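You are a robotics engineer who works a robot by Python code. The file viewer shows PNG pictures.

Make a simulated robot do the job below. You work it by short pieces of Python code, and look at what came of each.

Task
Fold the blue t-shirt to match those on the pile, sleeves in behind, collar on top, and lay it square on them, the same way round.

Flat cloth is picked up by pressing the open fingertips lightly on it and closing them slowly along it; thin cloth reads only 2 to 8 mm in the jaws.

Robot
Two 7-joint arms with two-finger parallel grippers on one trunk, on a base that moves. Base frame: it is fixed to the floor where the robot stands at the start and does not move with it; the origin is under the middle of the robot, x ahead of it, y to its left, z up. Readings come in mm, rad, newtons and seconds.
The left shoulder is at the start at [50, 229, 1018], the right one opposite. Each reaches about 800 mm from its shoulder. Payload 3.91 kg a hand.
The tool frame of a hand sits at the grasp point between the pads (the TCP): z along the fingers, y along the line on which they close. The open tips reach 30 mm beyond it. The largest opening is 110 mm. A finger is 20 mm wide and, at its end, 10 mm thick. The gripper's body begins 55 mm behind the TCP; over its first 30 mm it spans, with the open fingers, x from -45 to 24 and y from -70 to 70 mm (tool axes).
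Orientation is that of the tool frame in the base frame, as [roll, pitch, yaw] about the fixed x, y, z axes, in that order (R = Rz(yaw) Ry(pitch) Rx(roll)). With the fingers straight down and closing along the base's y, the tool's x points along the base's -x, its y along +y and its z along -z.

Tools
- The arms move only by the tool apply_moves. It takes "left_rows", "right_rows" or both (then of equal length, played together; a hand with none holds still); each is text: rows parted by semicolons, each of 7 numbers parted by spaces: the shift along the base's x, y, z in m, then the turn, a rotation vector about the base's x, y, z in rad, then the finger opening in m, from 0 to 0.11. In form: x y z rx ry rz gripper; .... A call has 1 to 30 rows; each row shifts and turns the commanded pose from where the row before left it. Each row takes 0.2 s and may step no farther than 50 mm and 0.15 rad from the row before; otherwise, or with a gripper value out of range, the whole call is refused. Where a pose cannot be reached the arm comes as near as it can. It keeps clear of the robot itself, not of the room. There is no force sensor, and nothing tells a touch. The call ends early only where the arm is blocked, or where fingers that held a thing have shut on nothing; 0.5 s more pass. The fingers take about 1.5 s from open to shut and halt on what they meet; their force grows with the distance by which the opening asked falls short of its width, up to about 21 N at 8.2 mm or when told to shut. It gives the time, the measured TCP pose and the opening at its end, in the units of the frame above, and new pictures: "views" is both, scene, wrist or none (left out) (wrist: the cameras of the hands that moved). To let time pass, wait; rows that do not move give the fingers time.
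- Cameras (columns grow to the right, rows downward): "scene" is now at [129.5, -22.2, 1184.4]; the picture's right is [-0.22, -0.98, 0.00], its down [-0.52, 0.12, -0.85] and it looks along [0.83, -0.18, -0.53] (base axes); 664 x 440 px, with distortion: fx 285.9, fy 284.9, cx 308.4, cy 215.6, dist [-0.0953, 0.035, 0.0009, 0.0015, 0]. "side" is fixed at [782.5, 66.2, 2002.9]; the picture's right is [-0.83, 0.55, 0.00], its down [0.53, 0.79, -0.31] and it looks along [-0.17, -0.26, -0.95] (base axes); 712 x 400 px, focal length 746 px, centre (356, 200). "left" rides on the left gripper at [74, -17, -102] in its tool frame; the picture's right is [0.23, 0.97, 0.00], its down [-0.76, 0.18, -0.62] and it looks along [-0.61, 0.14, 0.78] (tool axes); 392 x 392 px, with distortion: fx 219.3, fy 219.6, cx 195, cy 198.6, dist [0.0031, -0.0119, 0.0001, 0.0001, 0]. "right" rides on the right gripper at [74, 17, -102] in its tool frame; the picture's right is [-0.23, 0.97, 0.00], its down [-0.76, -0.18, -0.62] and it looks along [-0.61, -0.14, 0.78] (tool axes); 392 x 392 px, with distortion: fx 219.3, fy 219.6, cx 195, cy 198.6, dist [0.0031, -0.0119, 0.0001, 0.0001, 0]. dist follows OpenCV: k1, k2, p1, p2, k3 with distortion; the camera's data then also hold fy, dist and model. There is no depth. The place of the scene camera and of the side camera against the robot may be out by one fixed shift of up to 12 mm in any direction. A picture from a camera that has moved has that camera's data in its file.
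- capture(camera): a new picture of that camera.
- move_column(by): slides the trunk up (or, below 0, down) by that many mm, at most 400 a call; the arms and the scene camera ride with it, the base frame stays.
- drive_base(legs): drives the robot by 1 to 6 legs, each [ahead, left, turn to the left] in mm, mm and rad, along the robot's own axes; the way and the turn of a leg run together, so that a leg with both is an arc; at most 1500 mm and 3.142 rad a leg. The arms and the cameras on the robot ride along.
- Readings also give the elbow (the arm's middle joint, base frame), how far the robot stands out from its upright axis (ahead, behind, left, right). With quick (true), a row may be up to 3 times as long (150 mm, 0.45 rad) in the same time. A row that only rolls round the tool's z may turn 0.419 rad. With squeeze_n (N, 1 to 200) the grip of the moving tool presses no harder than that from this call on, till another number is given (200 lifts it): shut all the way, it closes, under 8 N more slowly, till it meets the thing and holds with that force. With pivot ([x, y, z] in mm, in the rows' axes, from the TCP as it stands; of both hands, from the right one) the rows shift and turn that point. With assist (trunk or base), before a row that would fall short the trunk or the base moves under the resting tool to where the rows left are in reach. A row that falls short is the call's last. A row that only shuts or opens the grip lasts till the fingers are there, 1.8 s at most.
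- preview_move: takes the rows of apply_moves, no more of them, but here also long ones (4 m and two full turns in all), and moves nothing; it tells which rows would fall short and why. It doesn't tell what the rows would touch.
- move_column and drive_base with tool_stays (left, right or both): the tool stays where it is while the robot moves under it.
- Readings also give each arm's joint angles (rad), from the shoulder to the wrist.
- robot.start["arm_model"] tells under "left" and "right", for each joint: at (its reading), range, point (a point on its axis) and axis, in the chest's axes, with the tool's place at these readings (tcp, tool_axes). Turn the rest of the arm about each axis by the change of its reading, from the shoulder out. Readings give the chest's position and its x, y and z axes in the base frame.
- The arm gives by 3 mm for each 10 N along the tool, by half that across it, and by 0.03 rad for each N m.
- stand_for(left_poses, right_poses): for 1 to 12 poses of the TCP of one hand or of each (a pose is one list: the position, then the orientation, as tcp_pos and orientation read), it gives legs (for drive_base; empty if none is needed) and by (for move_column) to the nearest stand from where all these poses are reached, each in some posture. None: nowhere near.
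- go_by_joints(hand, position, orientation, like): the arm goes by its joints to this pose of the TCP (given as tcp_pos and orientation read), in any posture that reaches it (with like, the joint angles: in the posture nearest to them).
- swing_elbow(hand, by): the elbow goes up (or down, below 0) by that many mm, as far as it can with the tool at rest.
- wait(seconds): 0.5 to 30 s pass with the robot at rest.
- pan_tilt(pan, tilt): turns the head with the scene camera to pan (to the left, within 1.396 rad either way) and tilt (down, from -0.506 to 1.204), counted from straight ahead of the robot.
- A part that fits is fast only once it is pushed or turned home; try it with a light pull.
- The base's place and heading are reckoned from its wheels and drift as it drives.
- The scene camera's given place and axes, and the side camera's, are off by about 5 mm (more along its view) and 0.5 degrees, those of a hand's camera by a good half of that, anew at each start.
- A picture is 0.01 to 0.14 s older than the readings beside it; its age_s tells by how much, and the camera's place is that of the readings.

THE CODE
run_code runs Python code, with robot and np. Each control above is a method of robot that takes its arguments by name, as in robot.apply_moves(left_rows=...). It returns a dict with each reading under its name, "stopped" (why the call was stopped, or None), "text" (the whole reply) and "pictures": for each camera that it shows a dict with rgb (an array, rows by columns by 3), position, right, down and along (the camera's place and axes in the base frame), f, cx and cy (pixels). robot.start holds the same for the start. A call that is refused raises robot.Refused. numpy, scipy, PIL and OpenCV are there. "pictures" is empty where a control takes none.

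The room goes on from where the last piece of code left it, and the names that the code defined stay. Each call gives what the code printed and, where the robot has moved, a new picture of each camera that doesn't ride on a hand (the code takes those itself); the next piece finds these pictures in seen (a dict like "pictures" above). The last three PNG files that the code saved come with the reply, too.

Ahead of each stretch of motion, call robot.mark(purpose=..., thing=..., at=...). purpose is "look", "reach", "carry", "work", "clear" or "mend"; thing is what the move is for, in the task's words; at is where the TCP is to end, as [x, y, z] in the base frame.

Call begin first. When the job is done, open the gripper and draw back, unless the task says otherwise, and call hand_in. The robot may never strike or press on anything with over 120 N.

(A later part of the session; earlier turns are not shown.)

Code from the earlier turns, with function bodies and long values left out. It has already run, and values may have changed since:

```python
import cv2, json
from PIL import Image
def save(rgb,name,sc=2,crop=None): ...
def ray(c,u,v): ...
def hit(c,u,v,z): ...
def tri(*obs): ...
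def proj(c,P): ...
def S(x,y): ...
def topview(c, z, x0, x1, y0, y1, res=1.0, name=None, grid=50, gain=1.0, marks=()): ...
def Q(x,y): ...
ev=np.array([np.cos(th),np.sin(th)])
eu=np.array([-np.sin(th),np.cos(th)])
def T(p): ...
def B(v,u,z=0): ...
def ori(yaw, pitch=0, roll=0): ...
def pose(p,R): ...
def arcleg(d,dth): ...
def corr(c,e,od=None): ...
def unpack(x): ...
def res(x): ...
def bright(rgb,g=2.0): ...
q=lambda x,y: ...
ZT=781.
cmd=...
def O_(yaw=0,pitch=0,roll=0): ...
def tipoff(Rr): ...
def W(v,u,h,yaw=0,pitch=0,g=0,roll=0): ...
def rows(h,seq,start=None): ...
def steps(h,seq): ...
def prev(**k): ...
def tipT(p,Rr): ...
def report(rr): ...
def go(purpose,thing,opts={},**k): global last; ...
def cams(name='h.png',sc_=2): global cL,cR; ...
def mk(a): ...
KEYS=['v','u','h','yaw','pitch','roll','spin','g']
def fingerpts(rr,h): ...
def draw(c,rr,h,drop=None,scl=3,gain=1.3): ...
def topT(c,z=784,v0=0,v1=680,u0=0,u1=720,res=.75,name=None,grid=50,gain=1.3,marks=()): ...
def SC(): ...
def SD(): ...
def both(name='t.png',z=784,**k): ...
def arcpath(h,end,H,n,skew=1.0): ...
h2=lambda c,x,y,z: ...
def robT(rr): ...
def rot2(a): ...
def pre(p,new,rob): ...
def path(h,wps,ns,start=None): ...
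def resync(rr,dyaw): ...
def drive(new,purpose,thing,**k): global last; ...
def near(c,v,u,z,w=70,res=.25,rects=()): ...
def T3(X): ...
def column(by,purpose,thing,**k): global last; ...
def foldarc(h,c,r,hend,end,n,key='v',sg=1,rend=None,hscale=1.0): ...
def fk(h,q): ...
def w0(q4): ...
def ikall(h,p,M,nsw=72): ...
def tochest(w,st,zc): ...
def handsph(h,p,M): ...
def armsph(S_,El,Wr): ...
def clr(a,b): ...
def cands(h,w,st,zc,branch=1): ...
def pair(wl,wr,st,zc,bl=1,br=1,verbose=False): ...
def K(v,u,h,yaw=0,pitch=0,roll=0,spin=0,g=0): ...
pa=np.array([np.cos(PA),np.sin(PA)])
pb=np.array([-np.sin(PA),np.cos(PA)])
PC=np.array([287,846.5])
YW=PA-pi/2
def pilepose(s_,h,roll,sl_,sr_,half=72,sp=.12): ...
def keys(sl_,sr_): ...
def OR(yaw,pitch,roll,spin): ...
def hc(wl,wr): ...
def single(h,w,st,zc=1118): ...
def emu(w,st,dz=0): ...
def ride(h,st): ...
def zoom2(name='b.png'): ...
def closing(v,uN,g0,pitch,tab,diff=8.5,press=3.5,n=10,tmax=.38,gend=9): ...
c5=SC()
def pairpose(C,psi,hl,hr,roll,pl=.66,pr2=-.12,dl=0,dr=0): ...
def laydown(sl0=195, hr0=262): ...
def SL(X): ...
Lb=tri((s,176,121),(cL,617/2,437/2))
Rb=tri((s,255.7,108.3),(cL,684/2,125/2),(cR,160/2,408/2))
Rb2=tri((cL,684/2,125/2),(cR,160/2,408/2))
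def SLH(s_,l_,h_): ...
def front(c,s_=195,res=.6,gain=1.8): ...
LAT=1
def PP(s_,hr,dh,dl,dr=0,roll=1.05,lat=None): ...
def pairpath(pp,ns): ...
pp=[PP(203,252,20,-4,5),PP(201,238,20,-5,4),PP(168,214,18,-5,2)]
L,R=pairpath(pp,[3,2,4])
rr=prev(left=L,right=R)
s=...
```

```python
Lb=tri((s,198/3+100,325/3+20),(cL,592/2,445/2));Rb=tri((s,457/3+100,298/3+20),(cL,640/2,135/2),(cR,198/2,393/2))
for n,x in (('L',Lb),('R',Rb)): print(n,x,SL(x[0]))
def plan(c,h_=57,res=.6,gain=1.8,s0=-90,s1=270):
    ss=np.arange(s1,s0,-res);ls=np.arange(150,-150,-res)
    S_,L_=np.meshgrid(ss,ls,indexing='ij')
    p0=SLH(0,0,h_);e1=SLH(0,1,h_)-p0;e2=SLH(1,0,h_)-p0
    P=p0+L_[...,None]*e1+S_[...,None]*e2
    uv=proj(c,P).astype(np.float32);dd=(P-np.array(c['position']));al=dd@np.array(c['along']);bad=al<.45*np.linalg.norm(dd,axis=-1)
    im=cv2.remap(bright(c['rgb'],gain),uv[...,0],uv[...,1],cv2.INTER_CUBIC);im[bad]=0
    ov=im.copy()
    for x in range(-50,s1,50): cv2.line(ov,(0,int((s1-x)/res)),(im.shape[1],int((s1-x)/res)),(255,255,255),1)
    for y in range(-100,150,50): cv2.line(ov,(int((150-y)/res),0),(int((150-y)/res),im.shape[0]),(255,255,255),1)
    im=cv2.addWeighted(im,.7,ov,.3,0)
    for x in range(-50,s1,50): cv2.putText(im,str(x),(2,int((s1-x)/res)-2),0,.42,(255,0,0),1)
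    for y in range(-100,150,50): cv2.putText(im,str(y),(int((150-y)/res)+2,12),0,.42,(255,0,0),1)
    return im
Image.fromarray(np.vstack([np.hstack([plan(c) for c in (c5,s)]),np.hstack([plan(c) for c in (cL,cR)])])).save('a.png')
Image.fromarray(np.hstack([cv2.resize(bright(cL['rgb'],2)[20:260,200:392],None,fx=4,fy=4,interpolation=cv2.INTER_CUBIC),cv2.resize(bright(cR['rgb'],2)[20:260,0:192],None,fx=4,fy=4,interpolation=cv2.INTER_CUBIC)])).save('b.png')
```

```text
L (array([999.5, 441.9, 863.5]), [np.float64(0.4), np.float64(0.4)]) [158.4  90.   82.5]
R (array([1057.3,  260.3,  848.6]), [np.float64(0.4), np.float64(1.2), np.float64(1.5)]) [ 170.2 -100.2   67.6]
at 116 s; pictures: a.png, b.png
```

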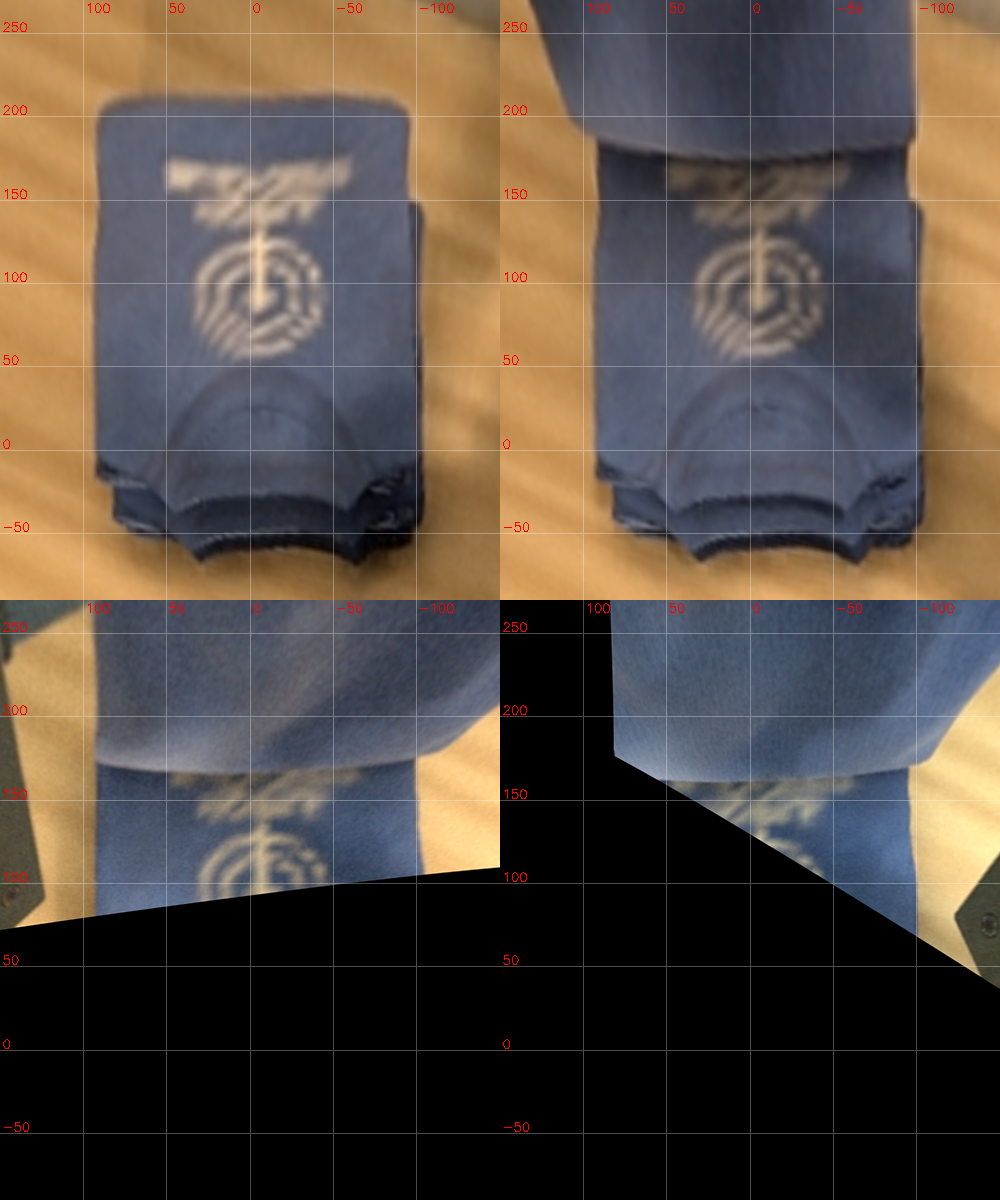

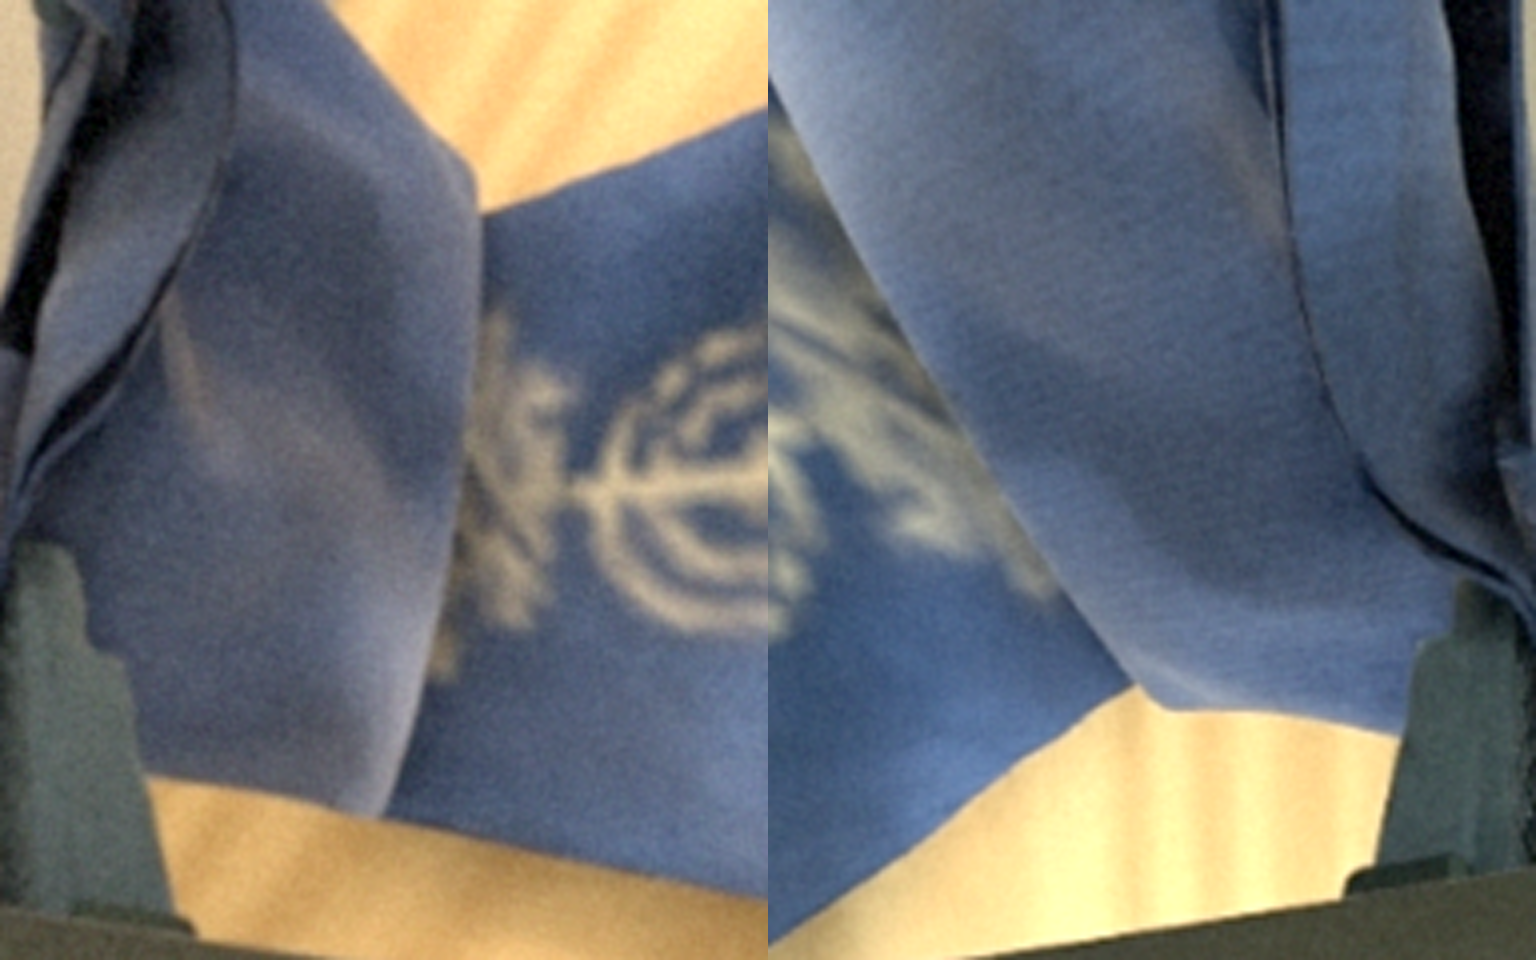

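```python
pp=[PP(128,177,14,-8,0,1.065),PP(88,137,10,-11,0,1.075)]
L,R=pairpath(pp,[4,4])
rr=prev(left=L,right=R);print(hc(L[-1],R[-1]))
if 'every row' in rr['text']:
    go('carry','folded blue t-shirt onto the pile',left=L,right=R)
    cams();s=SC();save(s['rgb'],'s.png',3,(100,20,400,260))
    Image.fromarray(np.vstack([np.hstack([plan(c) for c in (c5,s)]),np.hstack([plan(c) for c in (cL,cR)])])).save('a.png')
```

```text
{'left': (np.float64(15.7), 0.004), 'right': (np.float64(14.3), 0.004)}
every row is in reach
38
t 121.0 stopped None chest [387.0, 108.3, 1116.7]
left tip [326.8 942.8 147.7] err [-0.3  0.5  0.6] rot err 0.005 grip 6.2 q [1.23, 1.354, -1.539, 2.002, -2.515, 0.197, -0.454] elbow [492.8, 642.1, 1089.0]
right tip [391.9 828.6 137.9] err [-0.4 -0.6  0.8] rot err 0.004 grip 6.6 q [1.691, -0.072, -2.016, 1.468, -2.635, 1.004, 0.295] elbow [752.0, -63.0, 1145.1]
at 121 s; pictures: scene, side, h.png, s.png, a.png
```

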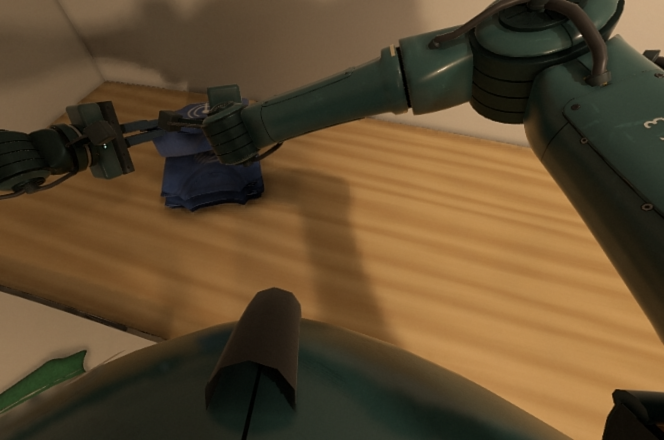

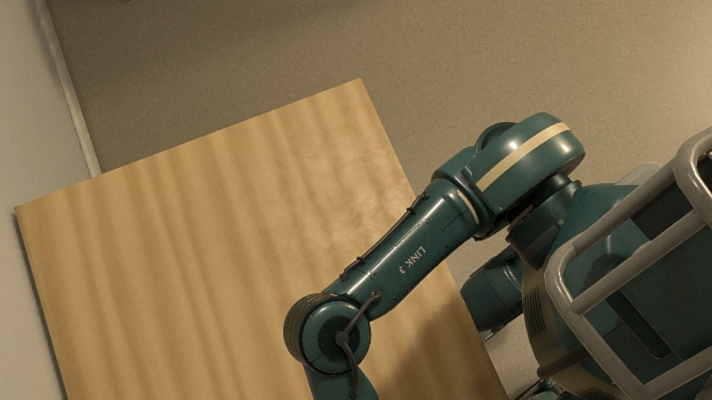

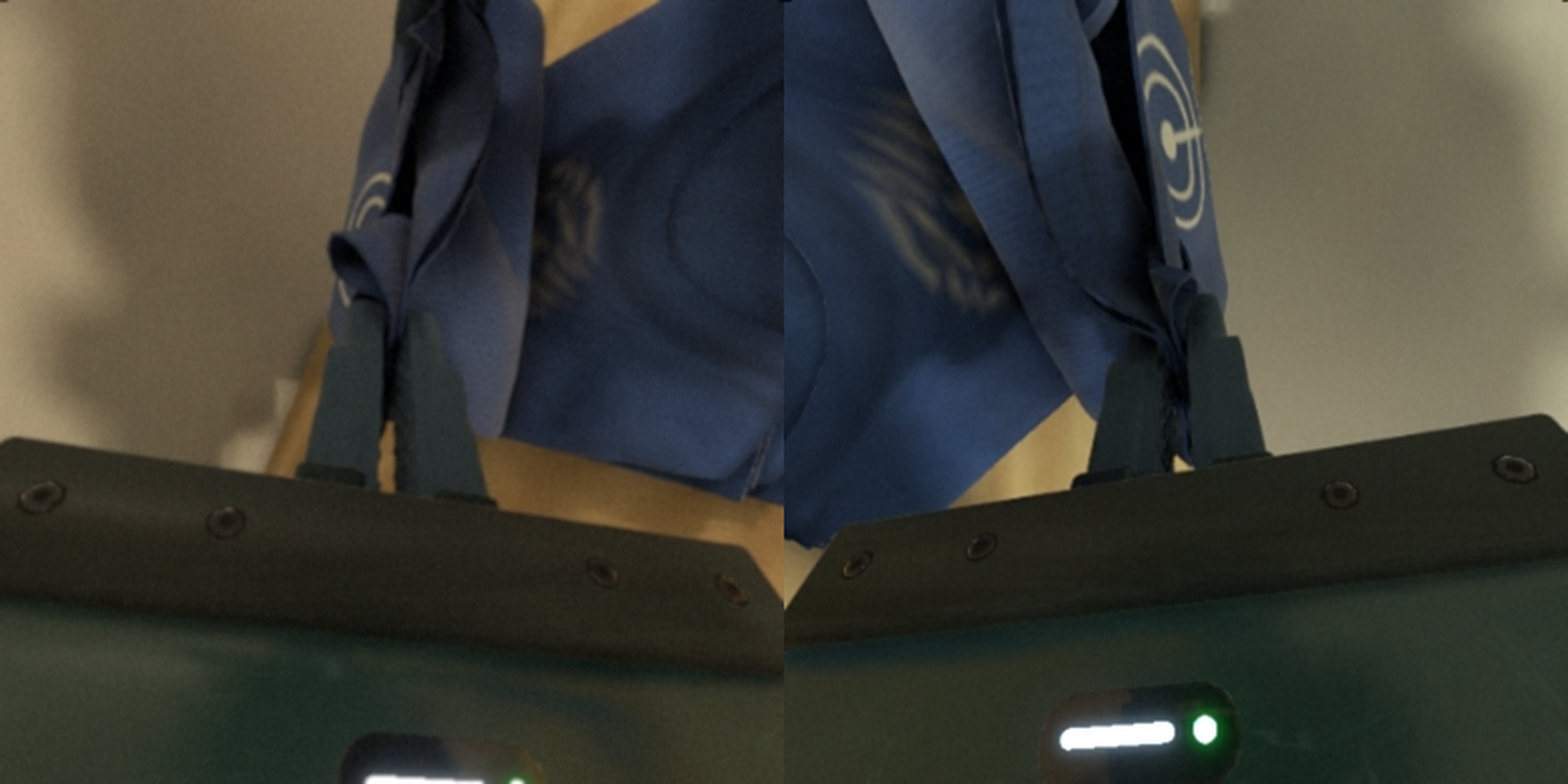

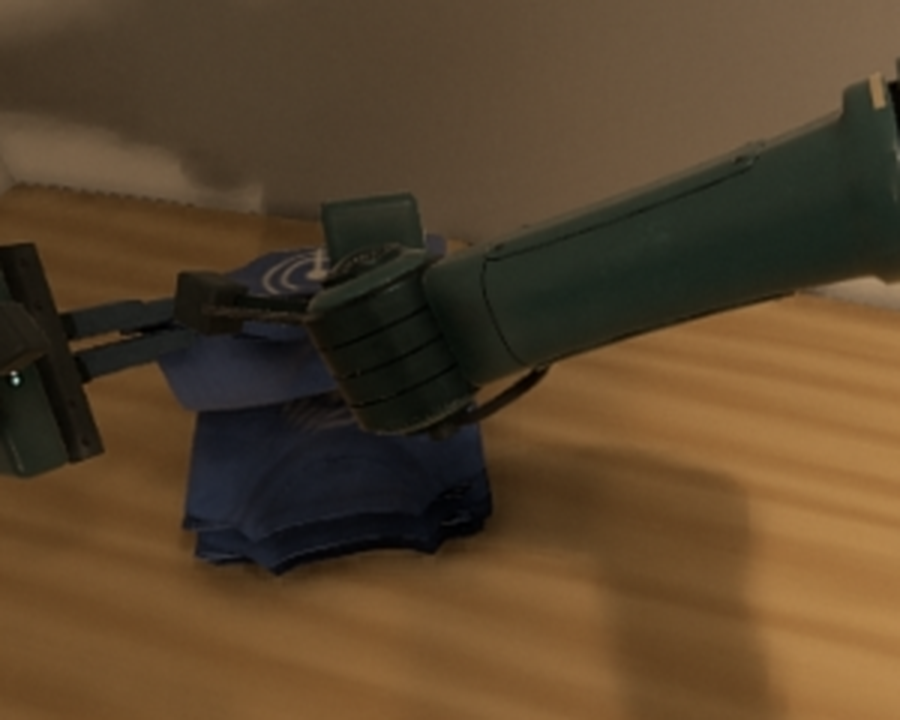

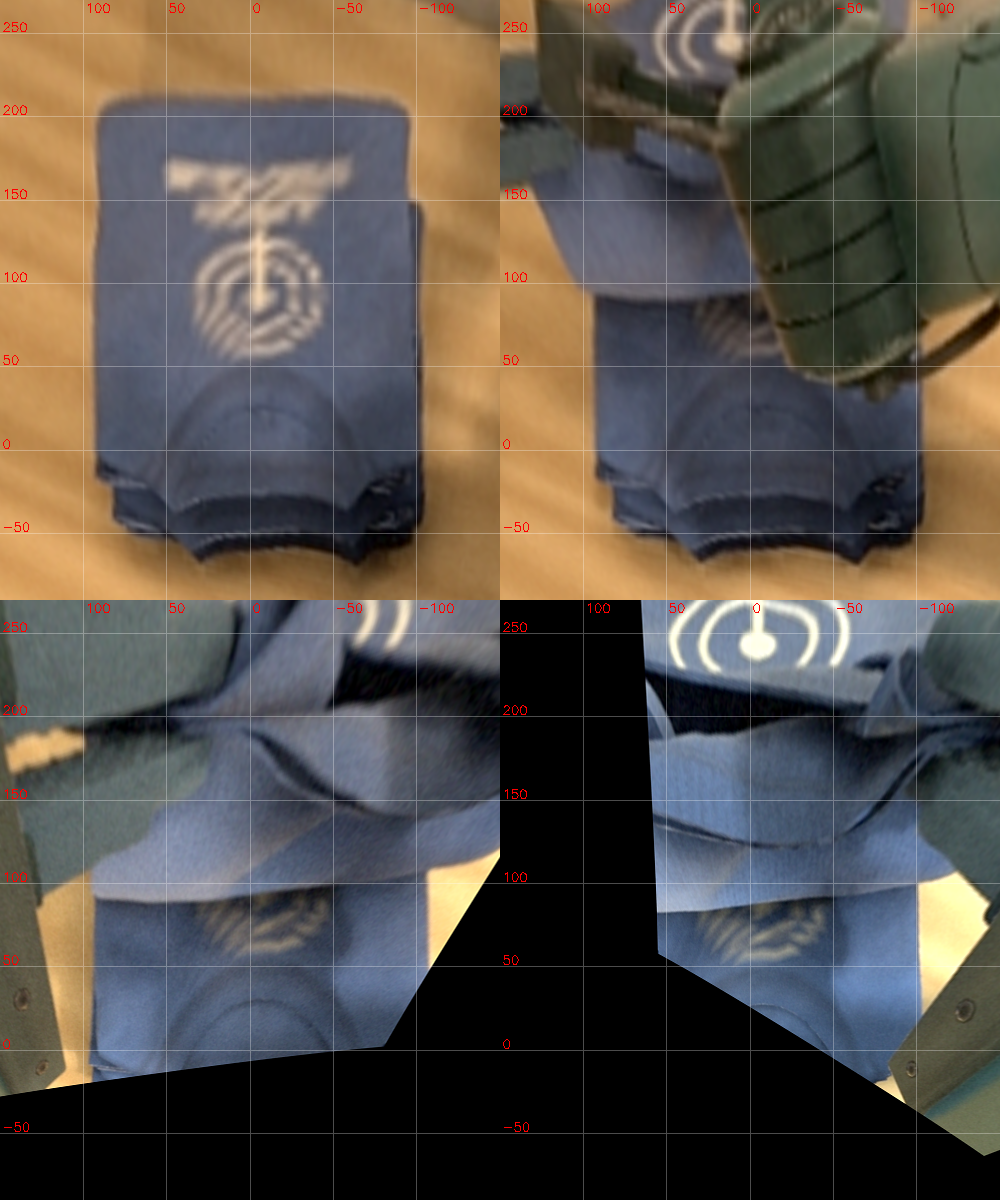

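```python
pp=[PP(54,101,5,-14,0,1.09),PP(32,79,2,-16,0,1.1)]
L,R=pairpath(pp,[4,3])
rr=prev(left=L,right=R);print(hc(L[-1],R[-1]))
if 'every row' in rr['text']:
    go('carry','folded blue t-shirt onto the pile',left=L,right=R)
    cams();s=SC();save(bright(s['rgb'],1.5),'s.png',4,(110,70,330,240))
    Image.fromarray(np.vstack([np.hstack([plan(c5),plan(s,75)]),np.hstack([plan(c,75) for c in (cL,cR)])])).save('a.png')
```

```text
{'left': (np.float64(14.9), 0.004), 'right': (np.float64(13.4), 0.004)}
every row is in reach
38
t 122.9 stopped None chest [387.2, 108.2, 1117.7]
left tip [272.3 916.3  80.9] err [ 0.3 -0.4 -0.1] rot err 0.005 grip 6.2 q [0.079, 1.265, -0.545, 2.112, -2.883, 0.225, -0.419] elbow [437.0, 632.9, 1016.0]
right tip [341.3 805.6  79.3] err [-0.3  0.3  0.2] rot err 0.007 grip 6.6 q [1.574, -0.075, -2.094, 1.616, -2.836, 1.18, 0.473] elbow [754.1, -63.0, 1109.1]
at 124 s; pictures: scene, side, h.png, s.png, a.png
```

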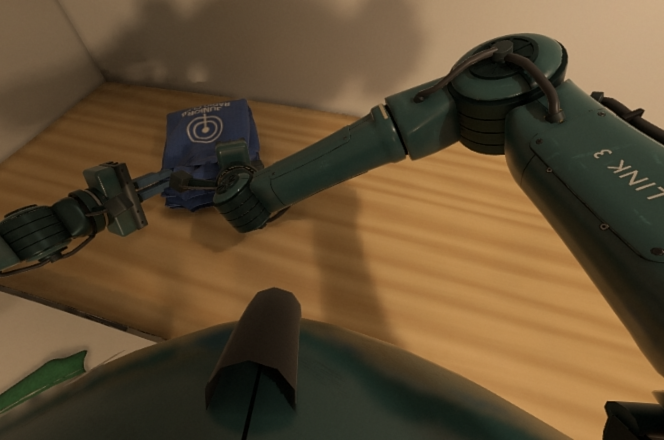

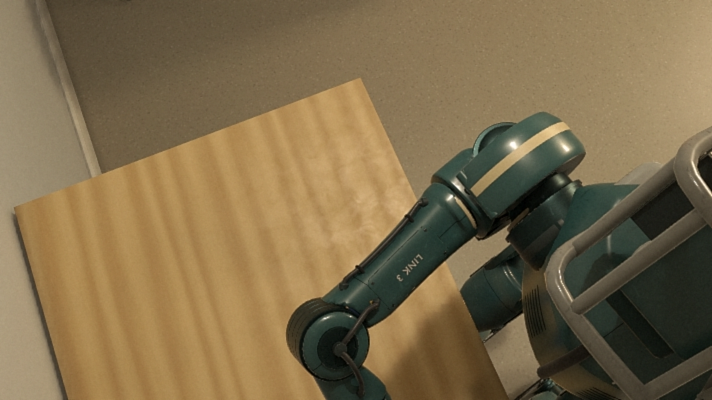

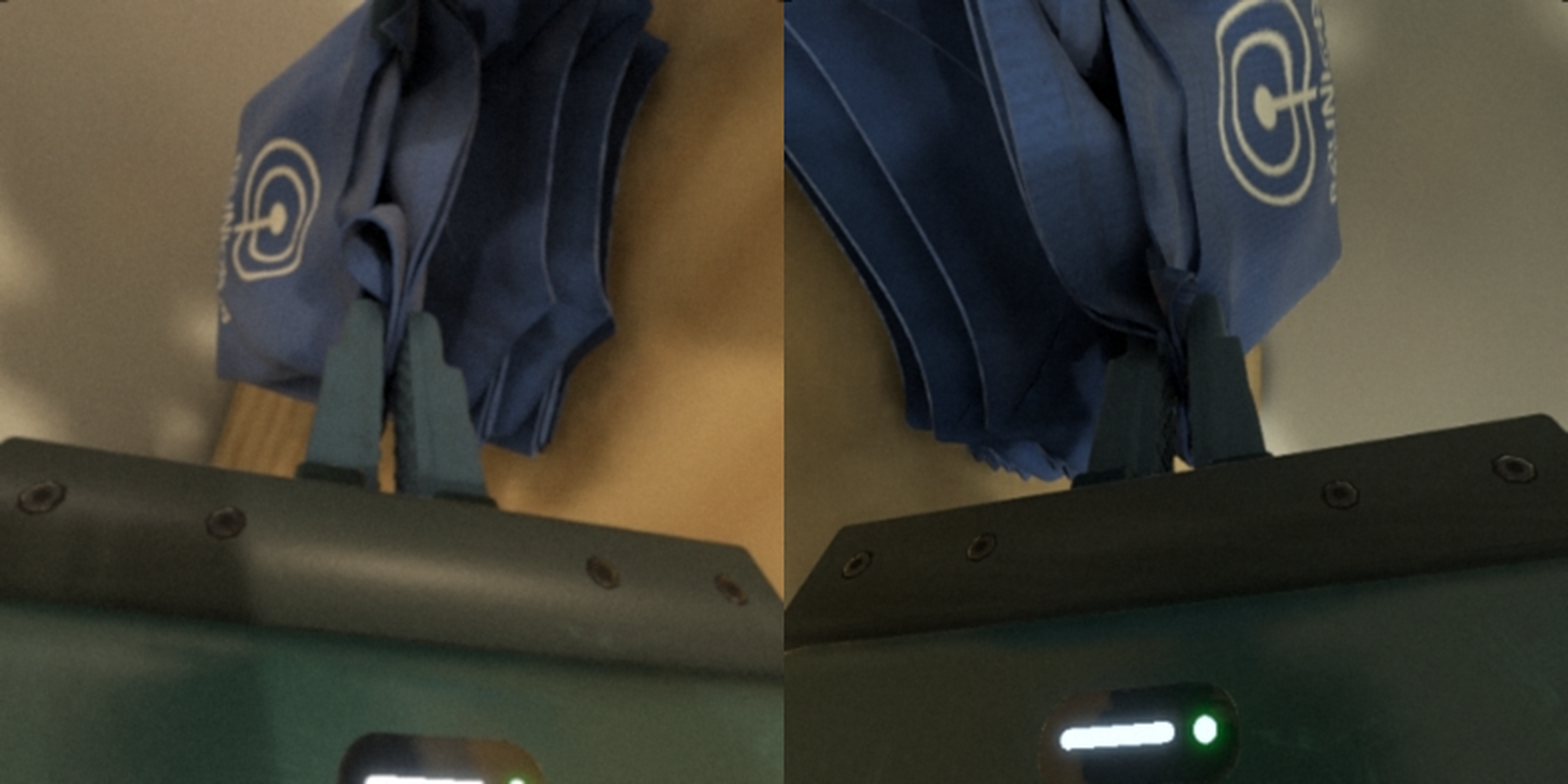

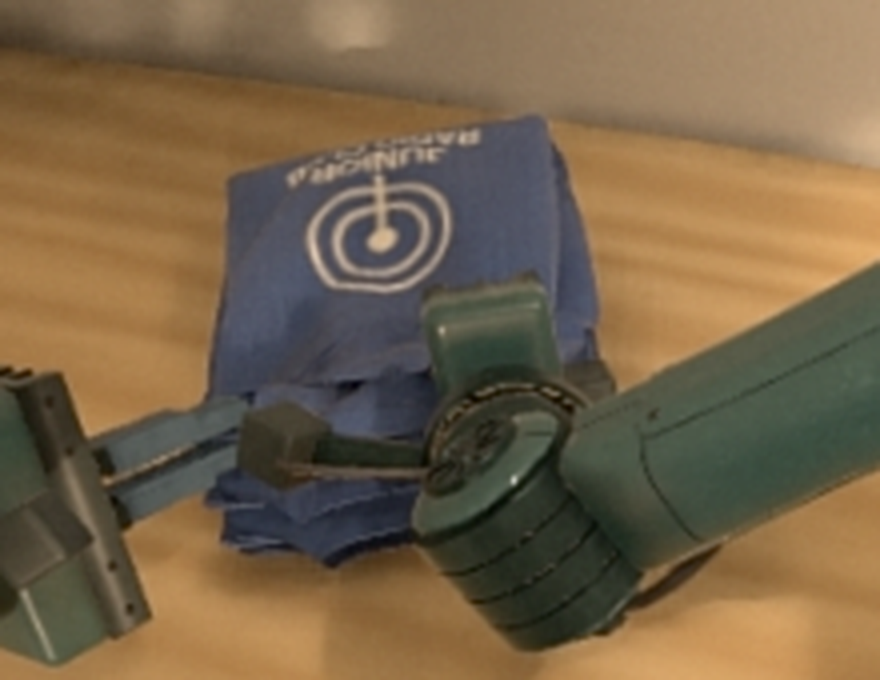

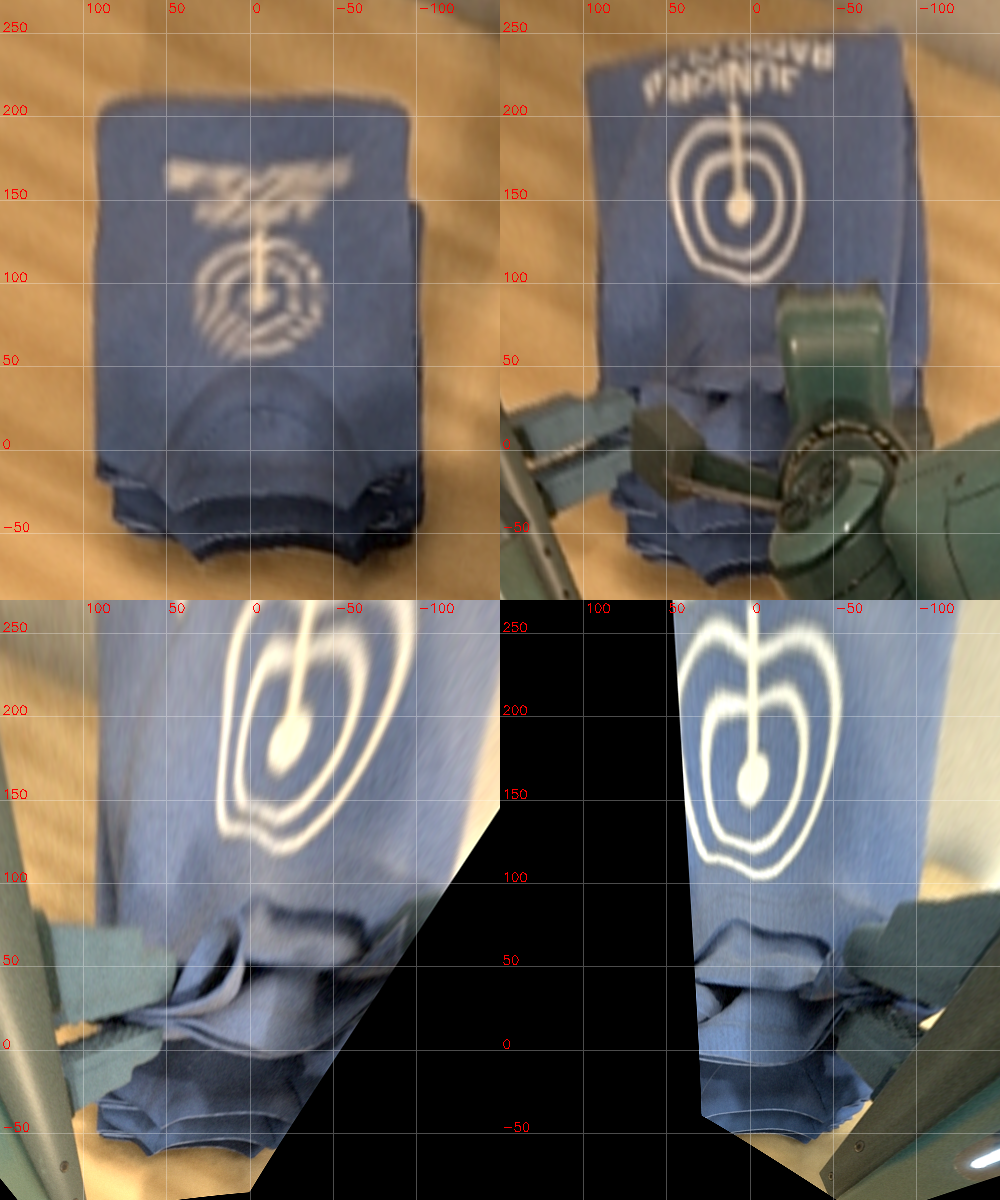

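```python
def sp(x,y): return (s,x/4+110,y/4+70)
for n,o in (('print',[sp(381,240),(cL,139,110),(cR,242,53.5)]),('farL',[sp(228,180),(cL,108.5,187.5)]),('farR',[sp(540,116),(cL,123,51.5),(cR,278,130)]),
   ('ringnear',[sp(385,291),(cL,160,90),(cR,218,53)])):
    x=tri(*o);print(n,SL(x[0]),x[1])
Image.fromarray(np.hstack([cv2.resize(bright(cL['rgb'],2)[0:240,90:290],None,fx=4,fy=4,interpolation=cv2.INTER_CUBIC),cv2.resize(bright(cR['rgb'],2)[0:240,90:290],None,fx=4,fy=4,interpolation=cv2.INTER_CUBIC)])).save('b.png')
```

```text
print [121.2  -0.   91.8] [np.float64(0.8), np.float64(1.9), np.float64(2.2)]
farL [195.2  89.3  92.5] [np.float64(0.5), np.float64(0.5)]
farR [198.3 -91.6 103.4] [np.float64(2.2), np.float64(1.7), np.float64(3.2)]
ringnear [69.8 -1.7 94.3] [np.float64(3.7), np.float64(2.7), np.float64(5.3)]
at 124 s; pictures: b.png
```

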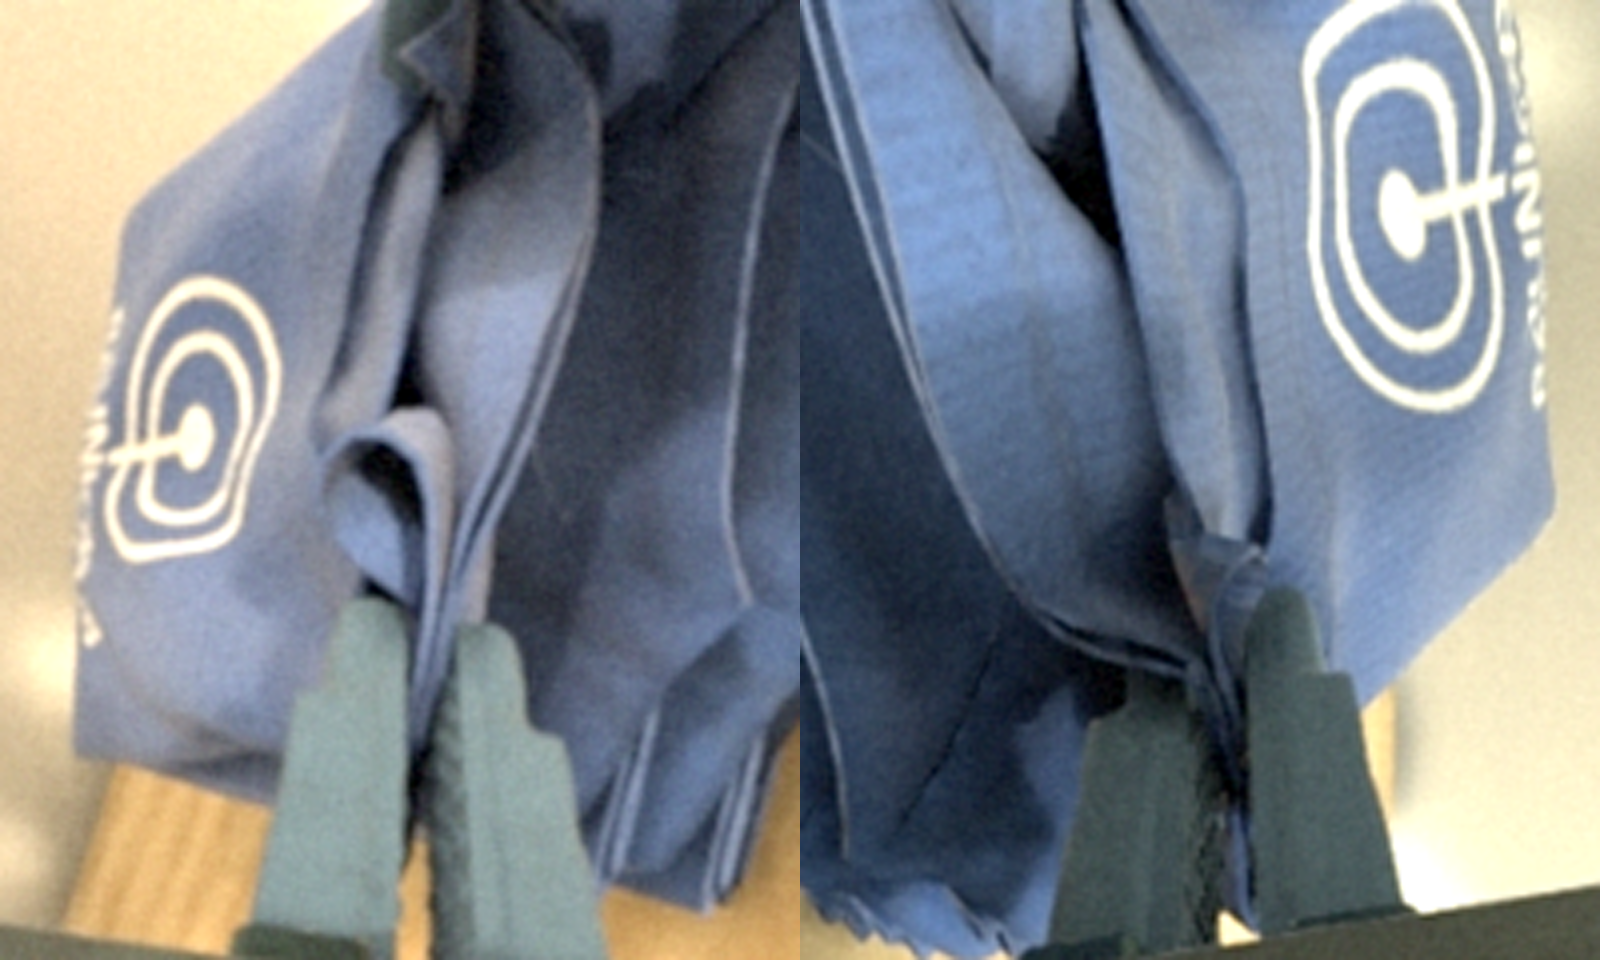

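```python
pp=[PP(17,73,2,-15,0,1.1,lat=0)]
L,R=pairpath(pp,[4])
rr=prev(left=L,right=R);print(hc(L[-1],R[-1]))
if 'every row' in rr['text']:
    go('carry','folded blue t-shirt onto the pile',left=L,right=R)
    cams();s=SC();save(bright(s['rgb'],1.5),'s.png',4,(110,70,330,240))
    Image.fromarray(np.hstack([plan(c5),plan(s,88)])).save('a.png')
```

```text
{'left': (np.float64(3.8), 0), 'right': (np.float64(4.0), 0)}
every row is in reach
38
t 127.6 stopped None chest [387.1, 108.3, 1117.7]
left tip [260.5 910.4  75. ] err [ 0.9  0.4 -0. ] rot err 0.005 grip 6.2 q [-0.073, 1.227, -0.41, 2.142, -2.841, 0.237, -0.513] elbow [422.2, 629.0, 1004.9]
right tip [328.  798.1  74.1] err [-0.3 -0.   1. ] rot err 0.006 grip 6.6 q [1.576, -0.075, -2.114, 1.663, -2.85, 1.218, 0.51] elbow [754.1, -63.0, 1109.1]
at 128 s; pictures: scene, side, h.png, s.png, a.png
```

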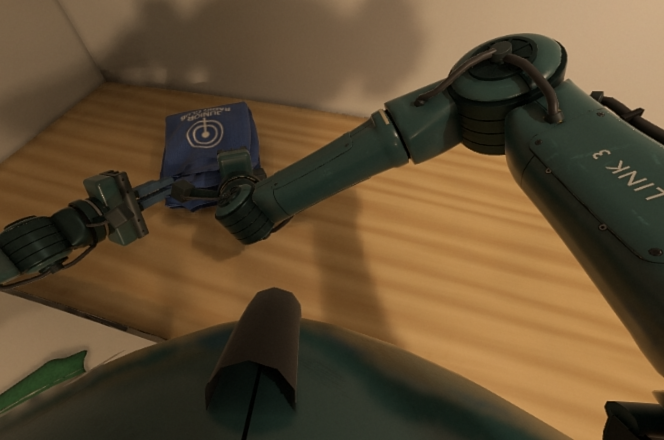

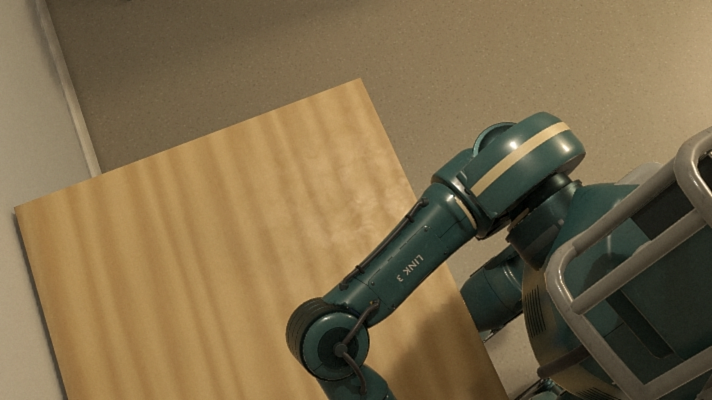

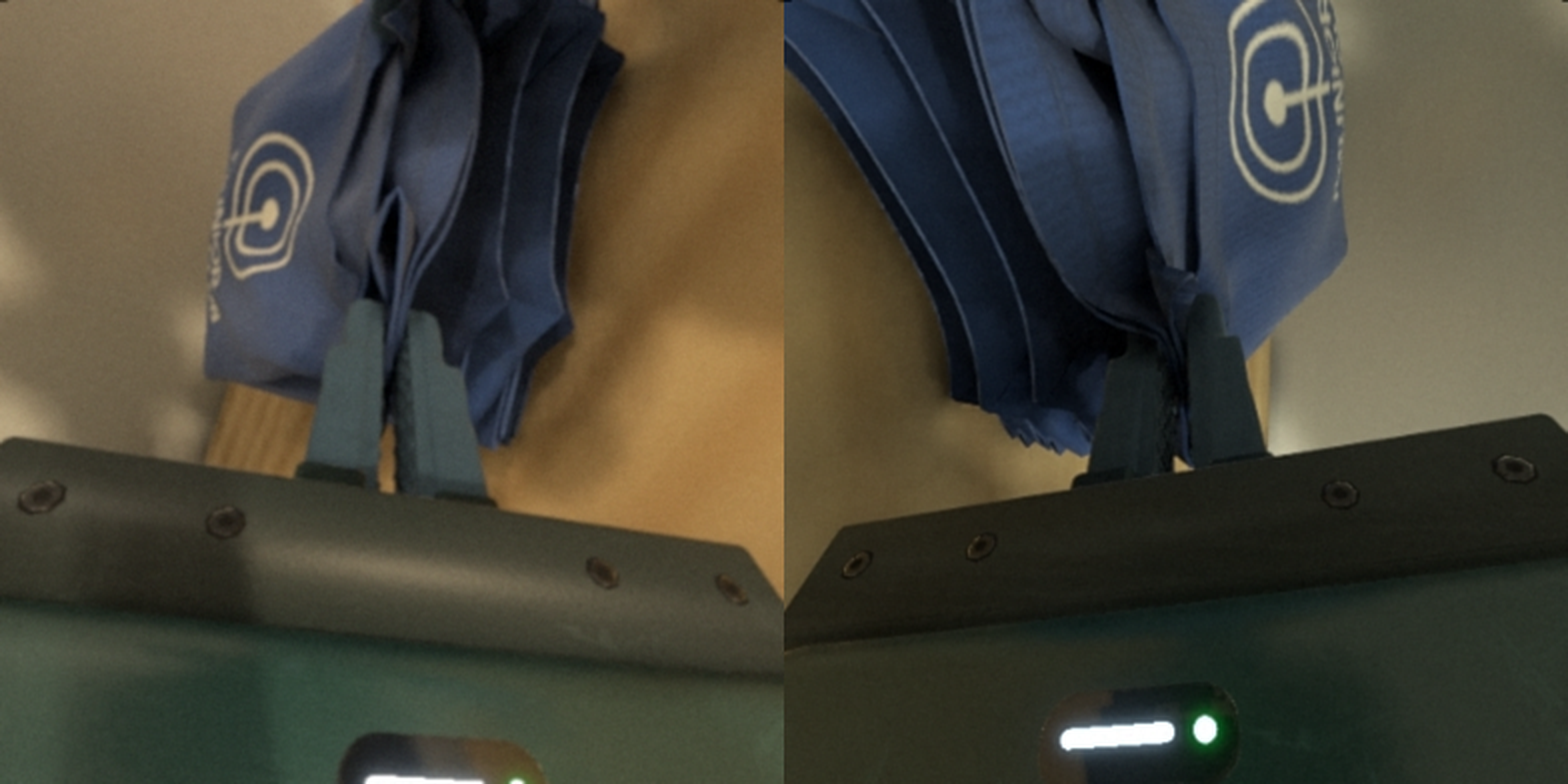

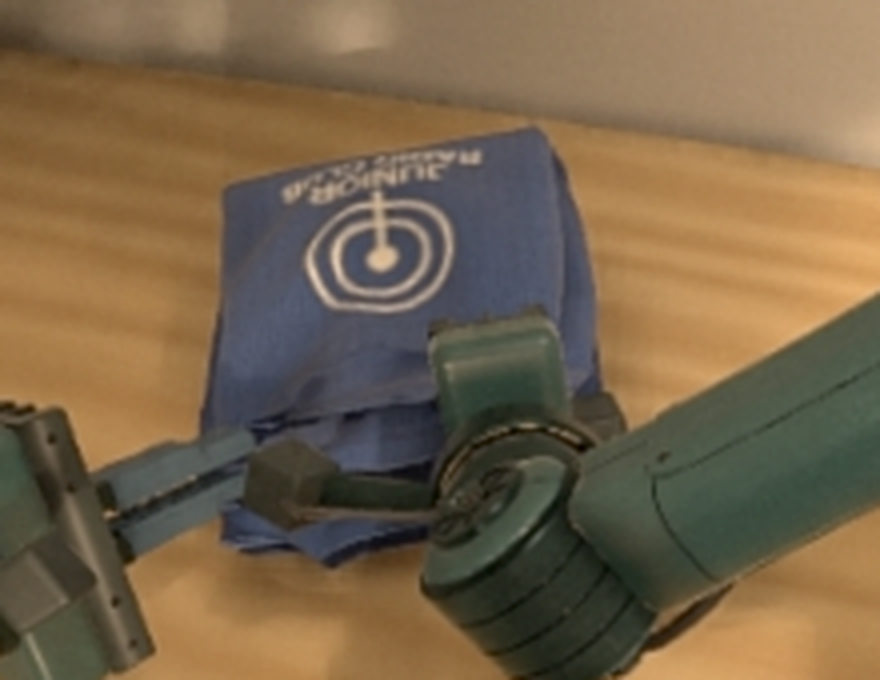

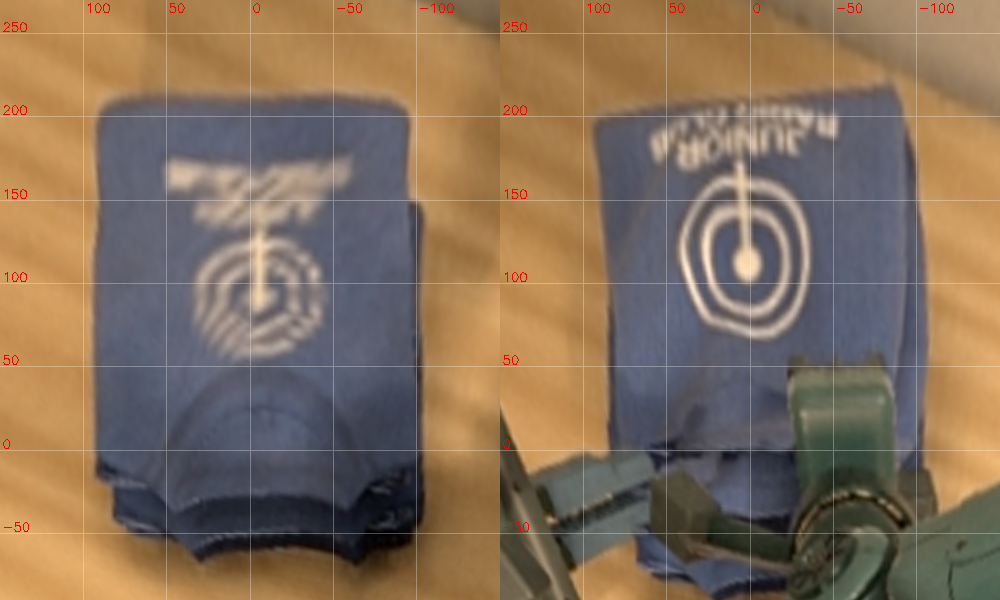

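```python
for n,o in (('print',[sp(381,258),(cL,268/2,214/2),(cR,(1275-784)/2,104/2)]),('farL',[sp(224,190),(cL,207/2,376/2)]),('farR',[sp(535,127),(cL,238/2,101/2),(cR,(1346-784)/2,255/2)])):
    x=tri(*o);print(n,SL(x[0]),x[1])
Image.fromarray(np.hstack([cv2.resize(bright(cL['rgb'],2)[0:240,90:320],None,fx=3.5,fy=3.5,interpolation=cv2.INTER_CUBIC),cv2.resize(bright(cR['rgb'],2)[0:240,60:290],None,fx=3.5,fy=3.5,interpolation=cv2.INTER_CUBIC)])).save('b.png')
Image.fromarray(np.hstack([plan(c,74,res=.4,s0=-80,s1=150) for c in (cL,cR)])).save('a.png')
print(SL(cL['position']),SL(cR['position']))
```

```text
print [106.   -0.6  91.1] [np.float64(1.2), np.float64(2.6), np.float64(3.4)]
farL [187.4  90.8  91.4] [np.float64(0.2), np.float64(0.2)]
farR [185.4 -89.6 102.7] [np.float64(4.7), np.float64(2.3), np.float64(4.6)]
[-128.4   83.8  160.5] [-101.3   -0.5  152.4]
at 128 s; pictures: b.png, a.png
```

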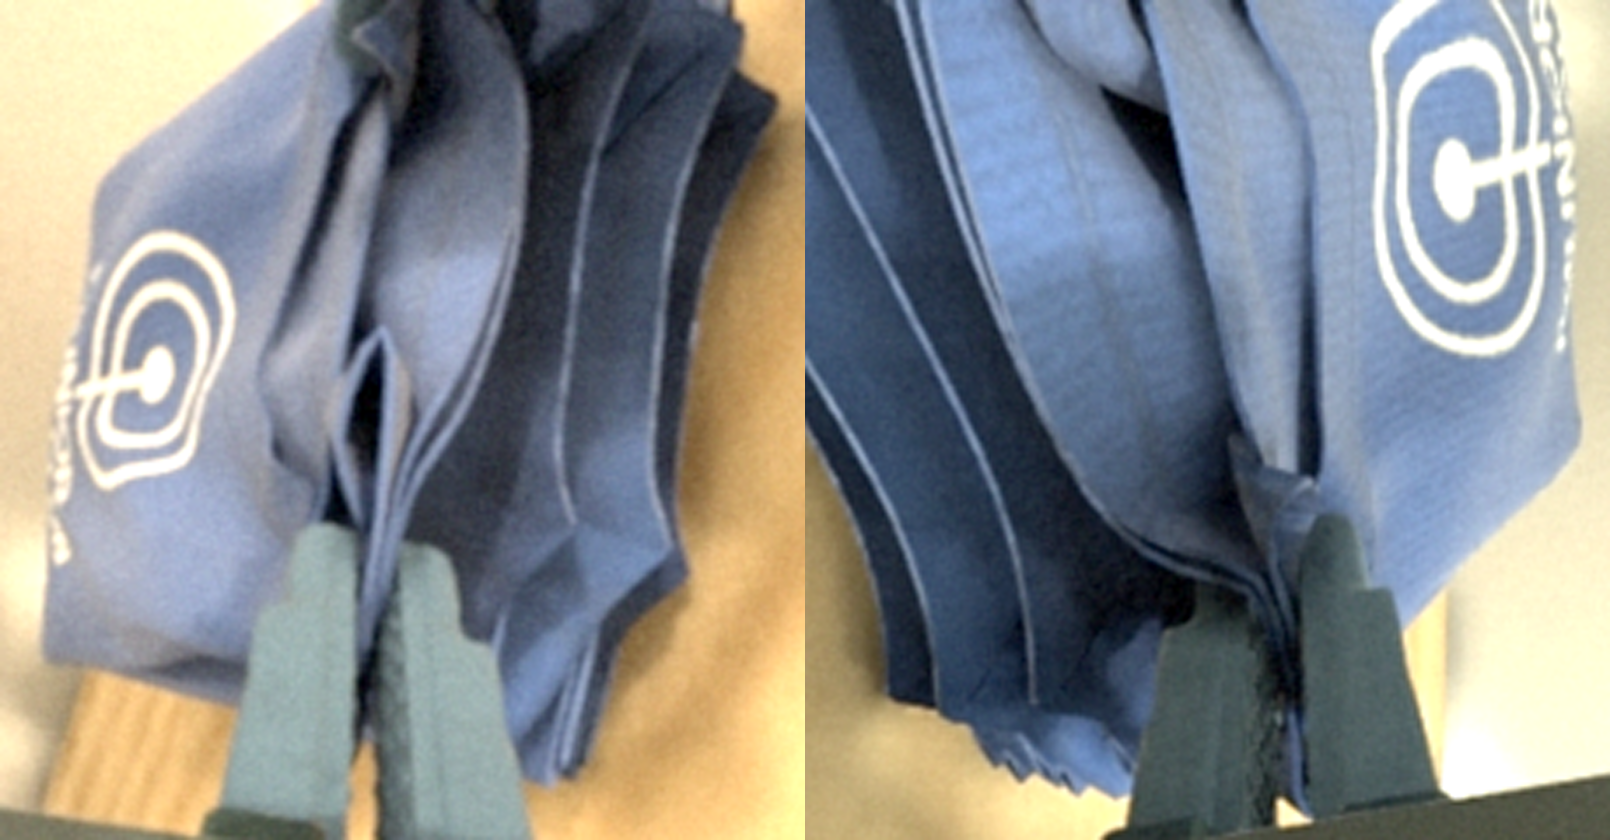

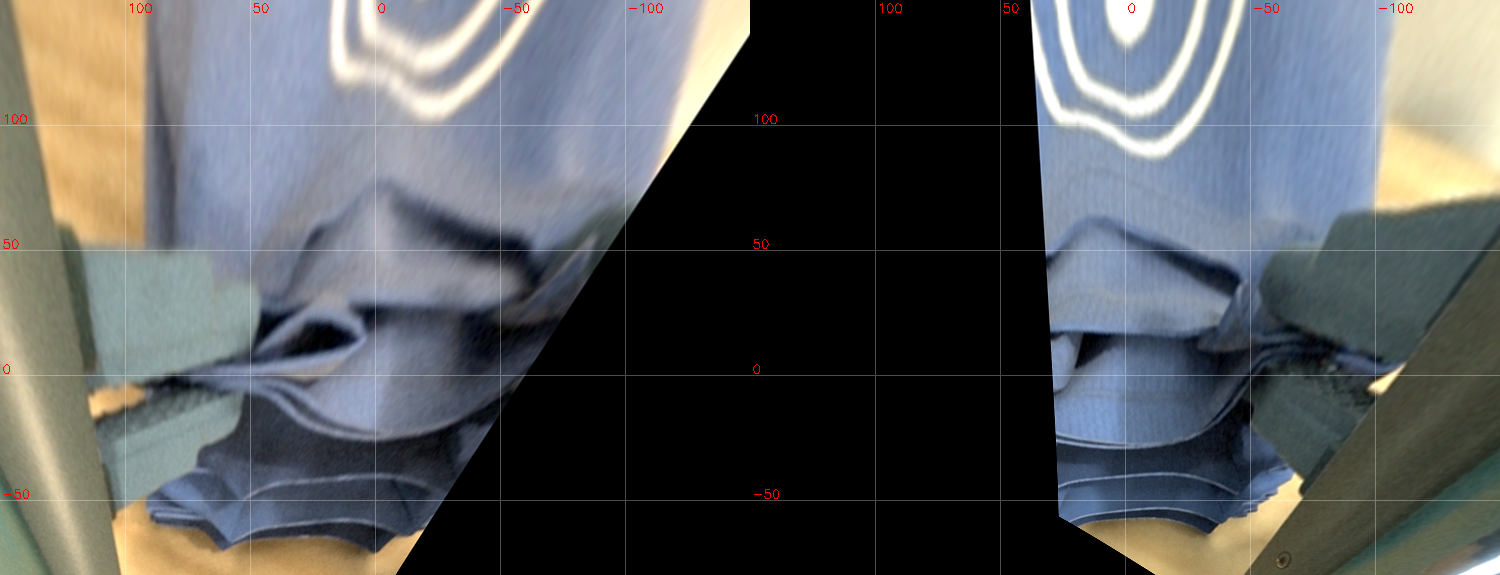

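```python
seq={}
for h in ('left','right'):
    a=cmd[h]['a'].copy();z=cmd[h]['R'].apply([0,0,1.]);d=-np.array([z[:2]@ev,z[:2]@eu]);d/=np.linalg.norm(d);print(h,z,d@pa,d@pb)
    w=[dict(h=a[2]+6,g=24),dict(g=24),dict(v=a[0]+d[0]*25,u=a[1]+d[1]*25,h=a[2]+11),dict(v=a[0]+d[0]*70,u=a[1]+d[1]*70,h=a[2]+26,g=26)]
    seq[h]=path(h,w,[3,2,3,4])
print(rows('left',seq['left']))
rr=prev(**seq);print(hc(seq['left'][-1],seq['right'][-1]))
```

```text
left [ 0.832 -0.423 -0.358] -0.7541268342010701 0.6567288009048116
right [ 0.829  0.332 -0.45 ] -0.9909708859832587 -0.1340772282438562
0.00000 0.00000 0.00298 0.00000 0.00000 0.00000 0.00800;0.00000 0.00000 0.00218 0.00000 0.00000 0.00000 0.01600;0.00000 0.00000 0.00084 0.00000 0.00000 0.00000 0.02400;0.00000 0.00000 0.00000 0.00000 0.00000 0.00000 0.02400;0.00000 0.00000 0.00000 0.00000 0.00000 0.00000 0.02400;-0.00389 0.00198 0.00079 0.00000 0.00000 0.00000 0.02400;-0.00885 0.00450 0.00190 0.00000 0.00000 0.00000 0.02400;-0.00954 0.00485 0.00230 0.00000 0.00000 0.00000 0.02400;-0.00888 0.00451 0.00269 0.00000 0.00000 0.00000 0.02450;-0.00966 0.00491 0.00347 0.00000 0.00000 0.00000 0.02500;-0.01042 0.00530 0.00414 0.00000 0.00000 0.00000 0.02550;-0.01116 0.00567 0.00470 0.00000 0.00000 0.00000 0.02600
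{'left': (np.float64(13.4), 0), 'right': (np.float64(13.4), 0)}
every row is in reach
89
at 131 s; pictures: scene, side
```

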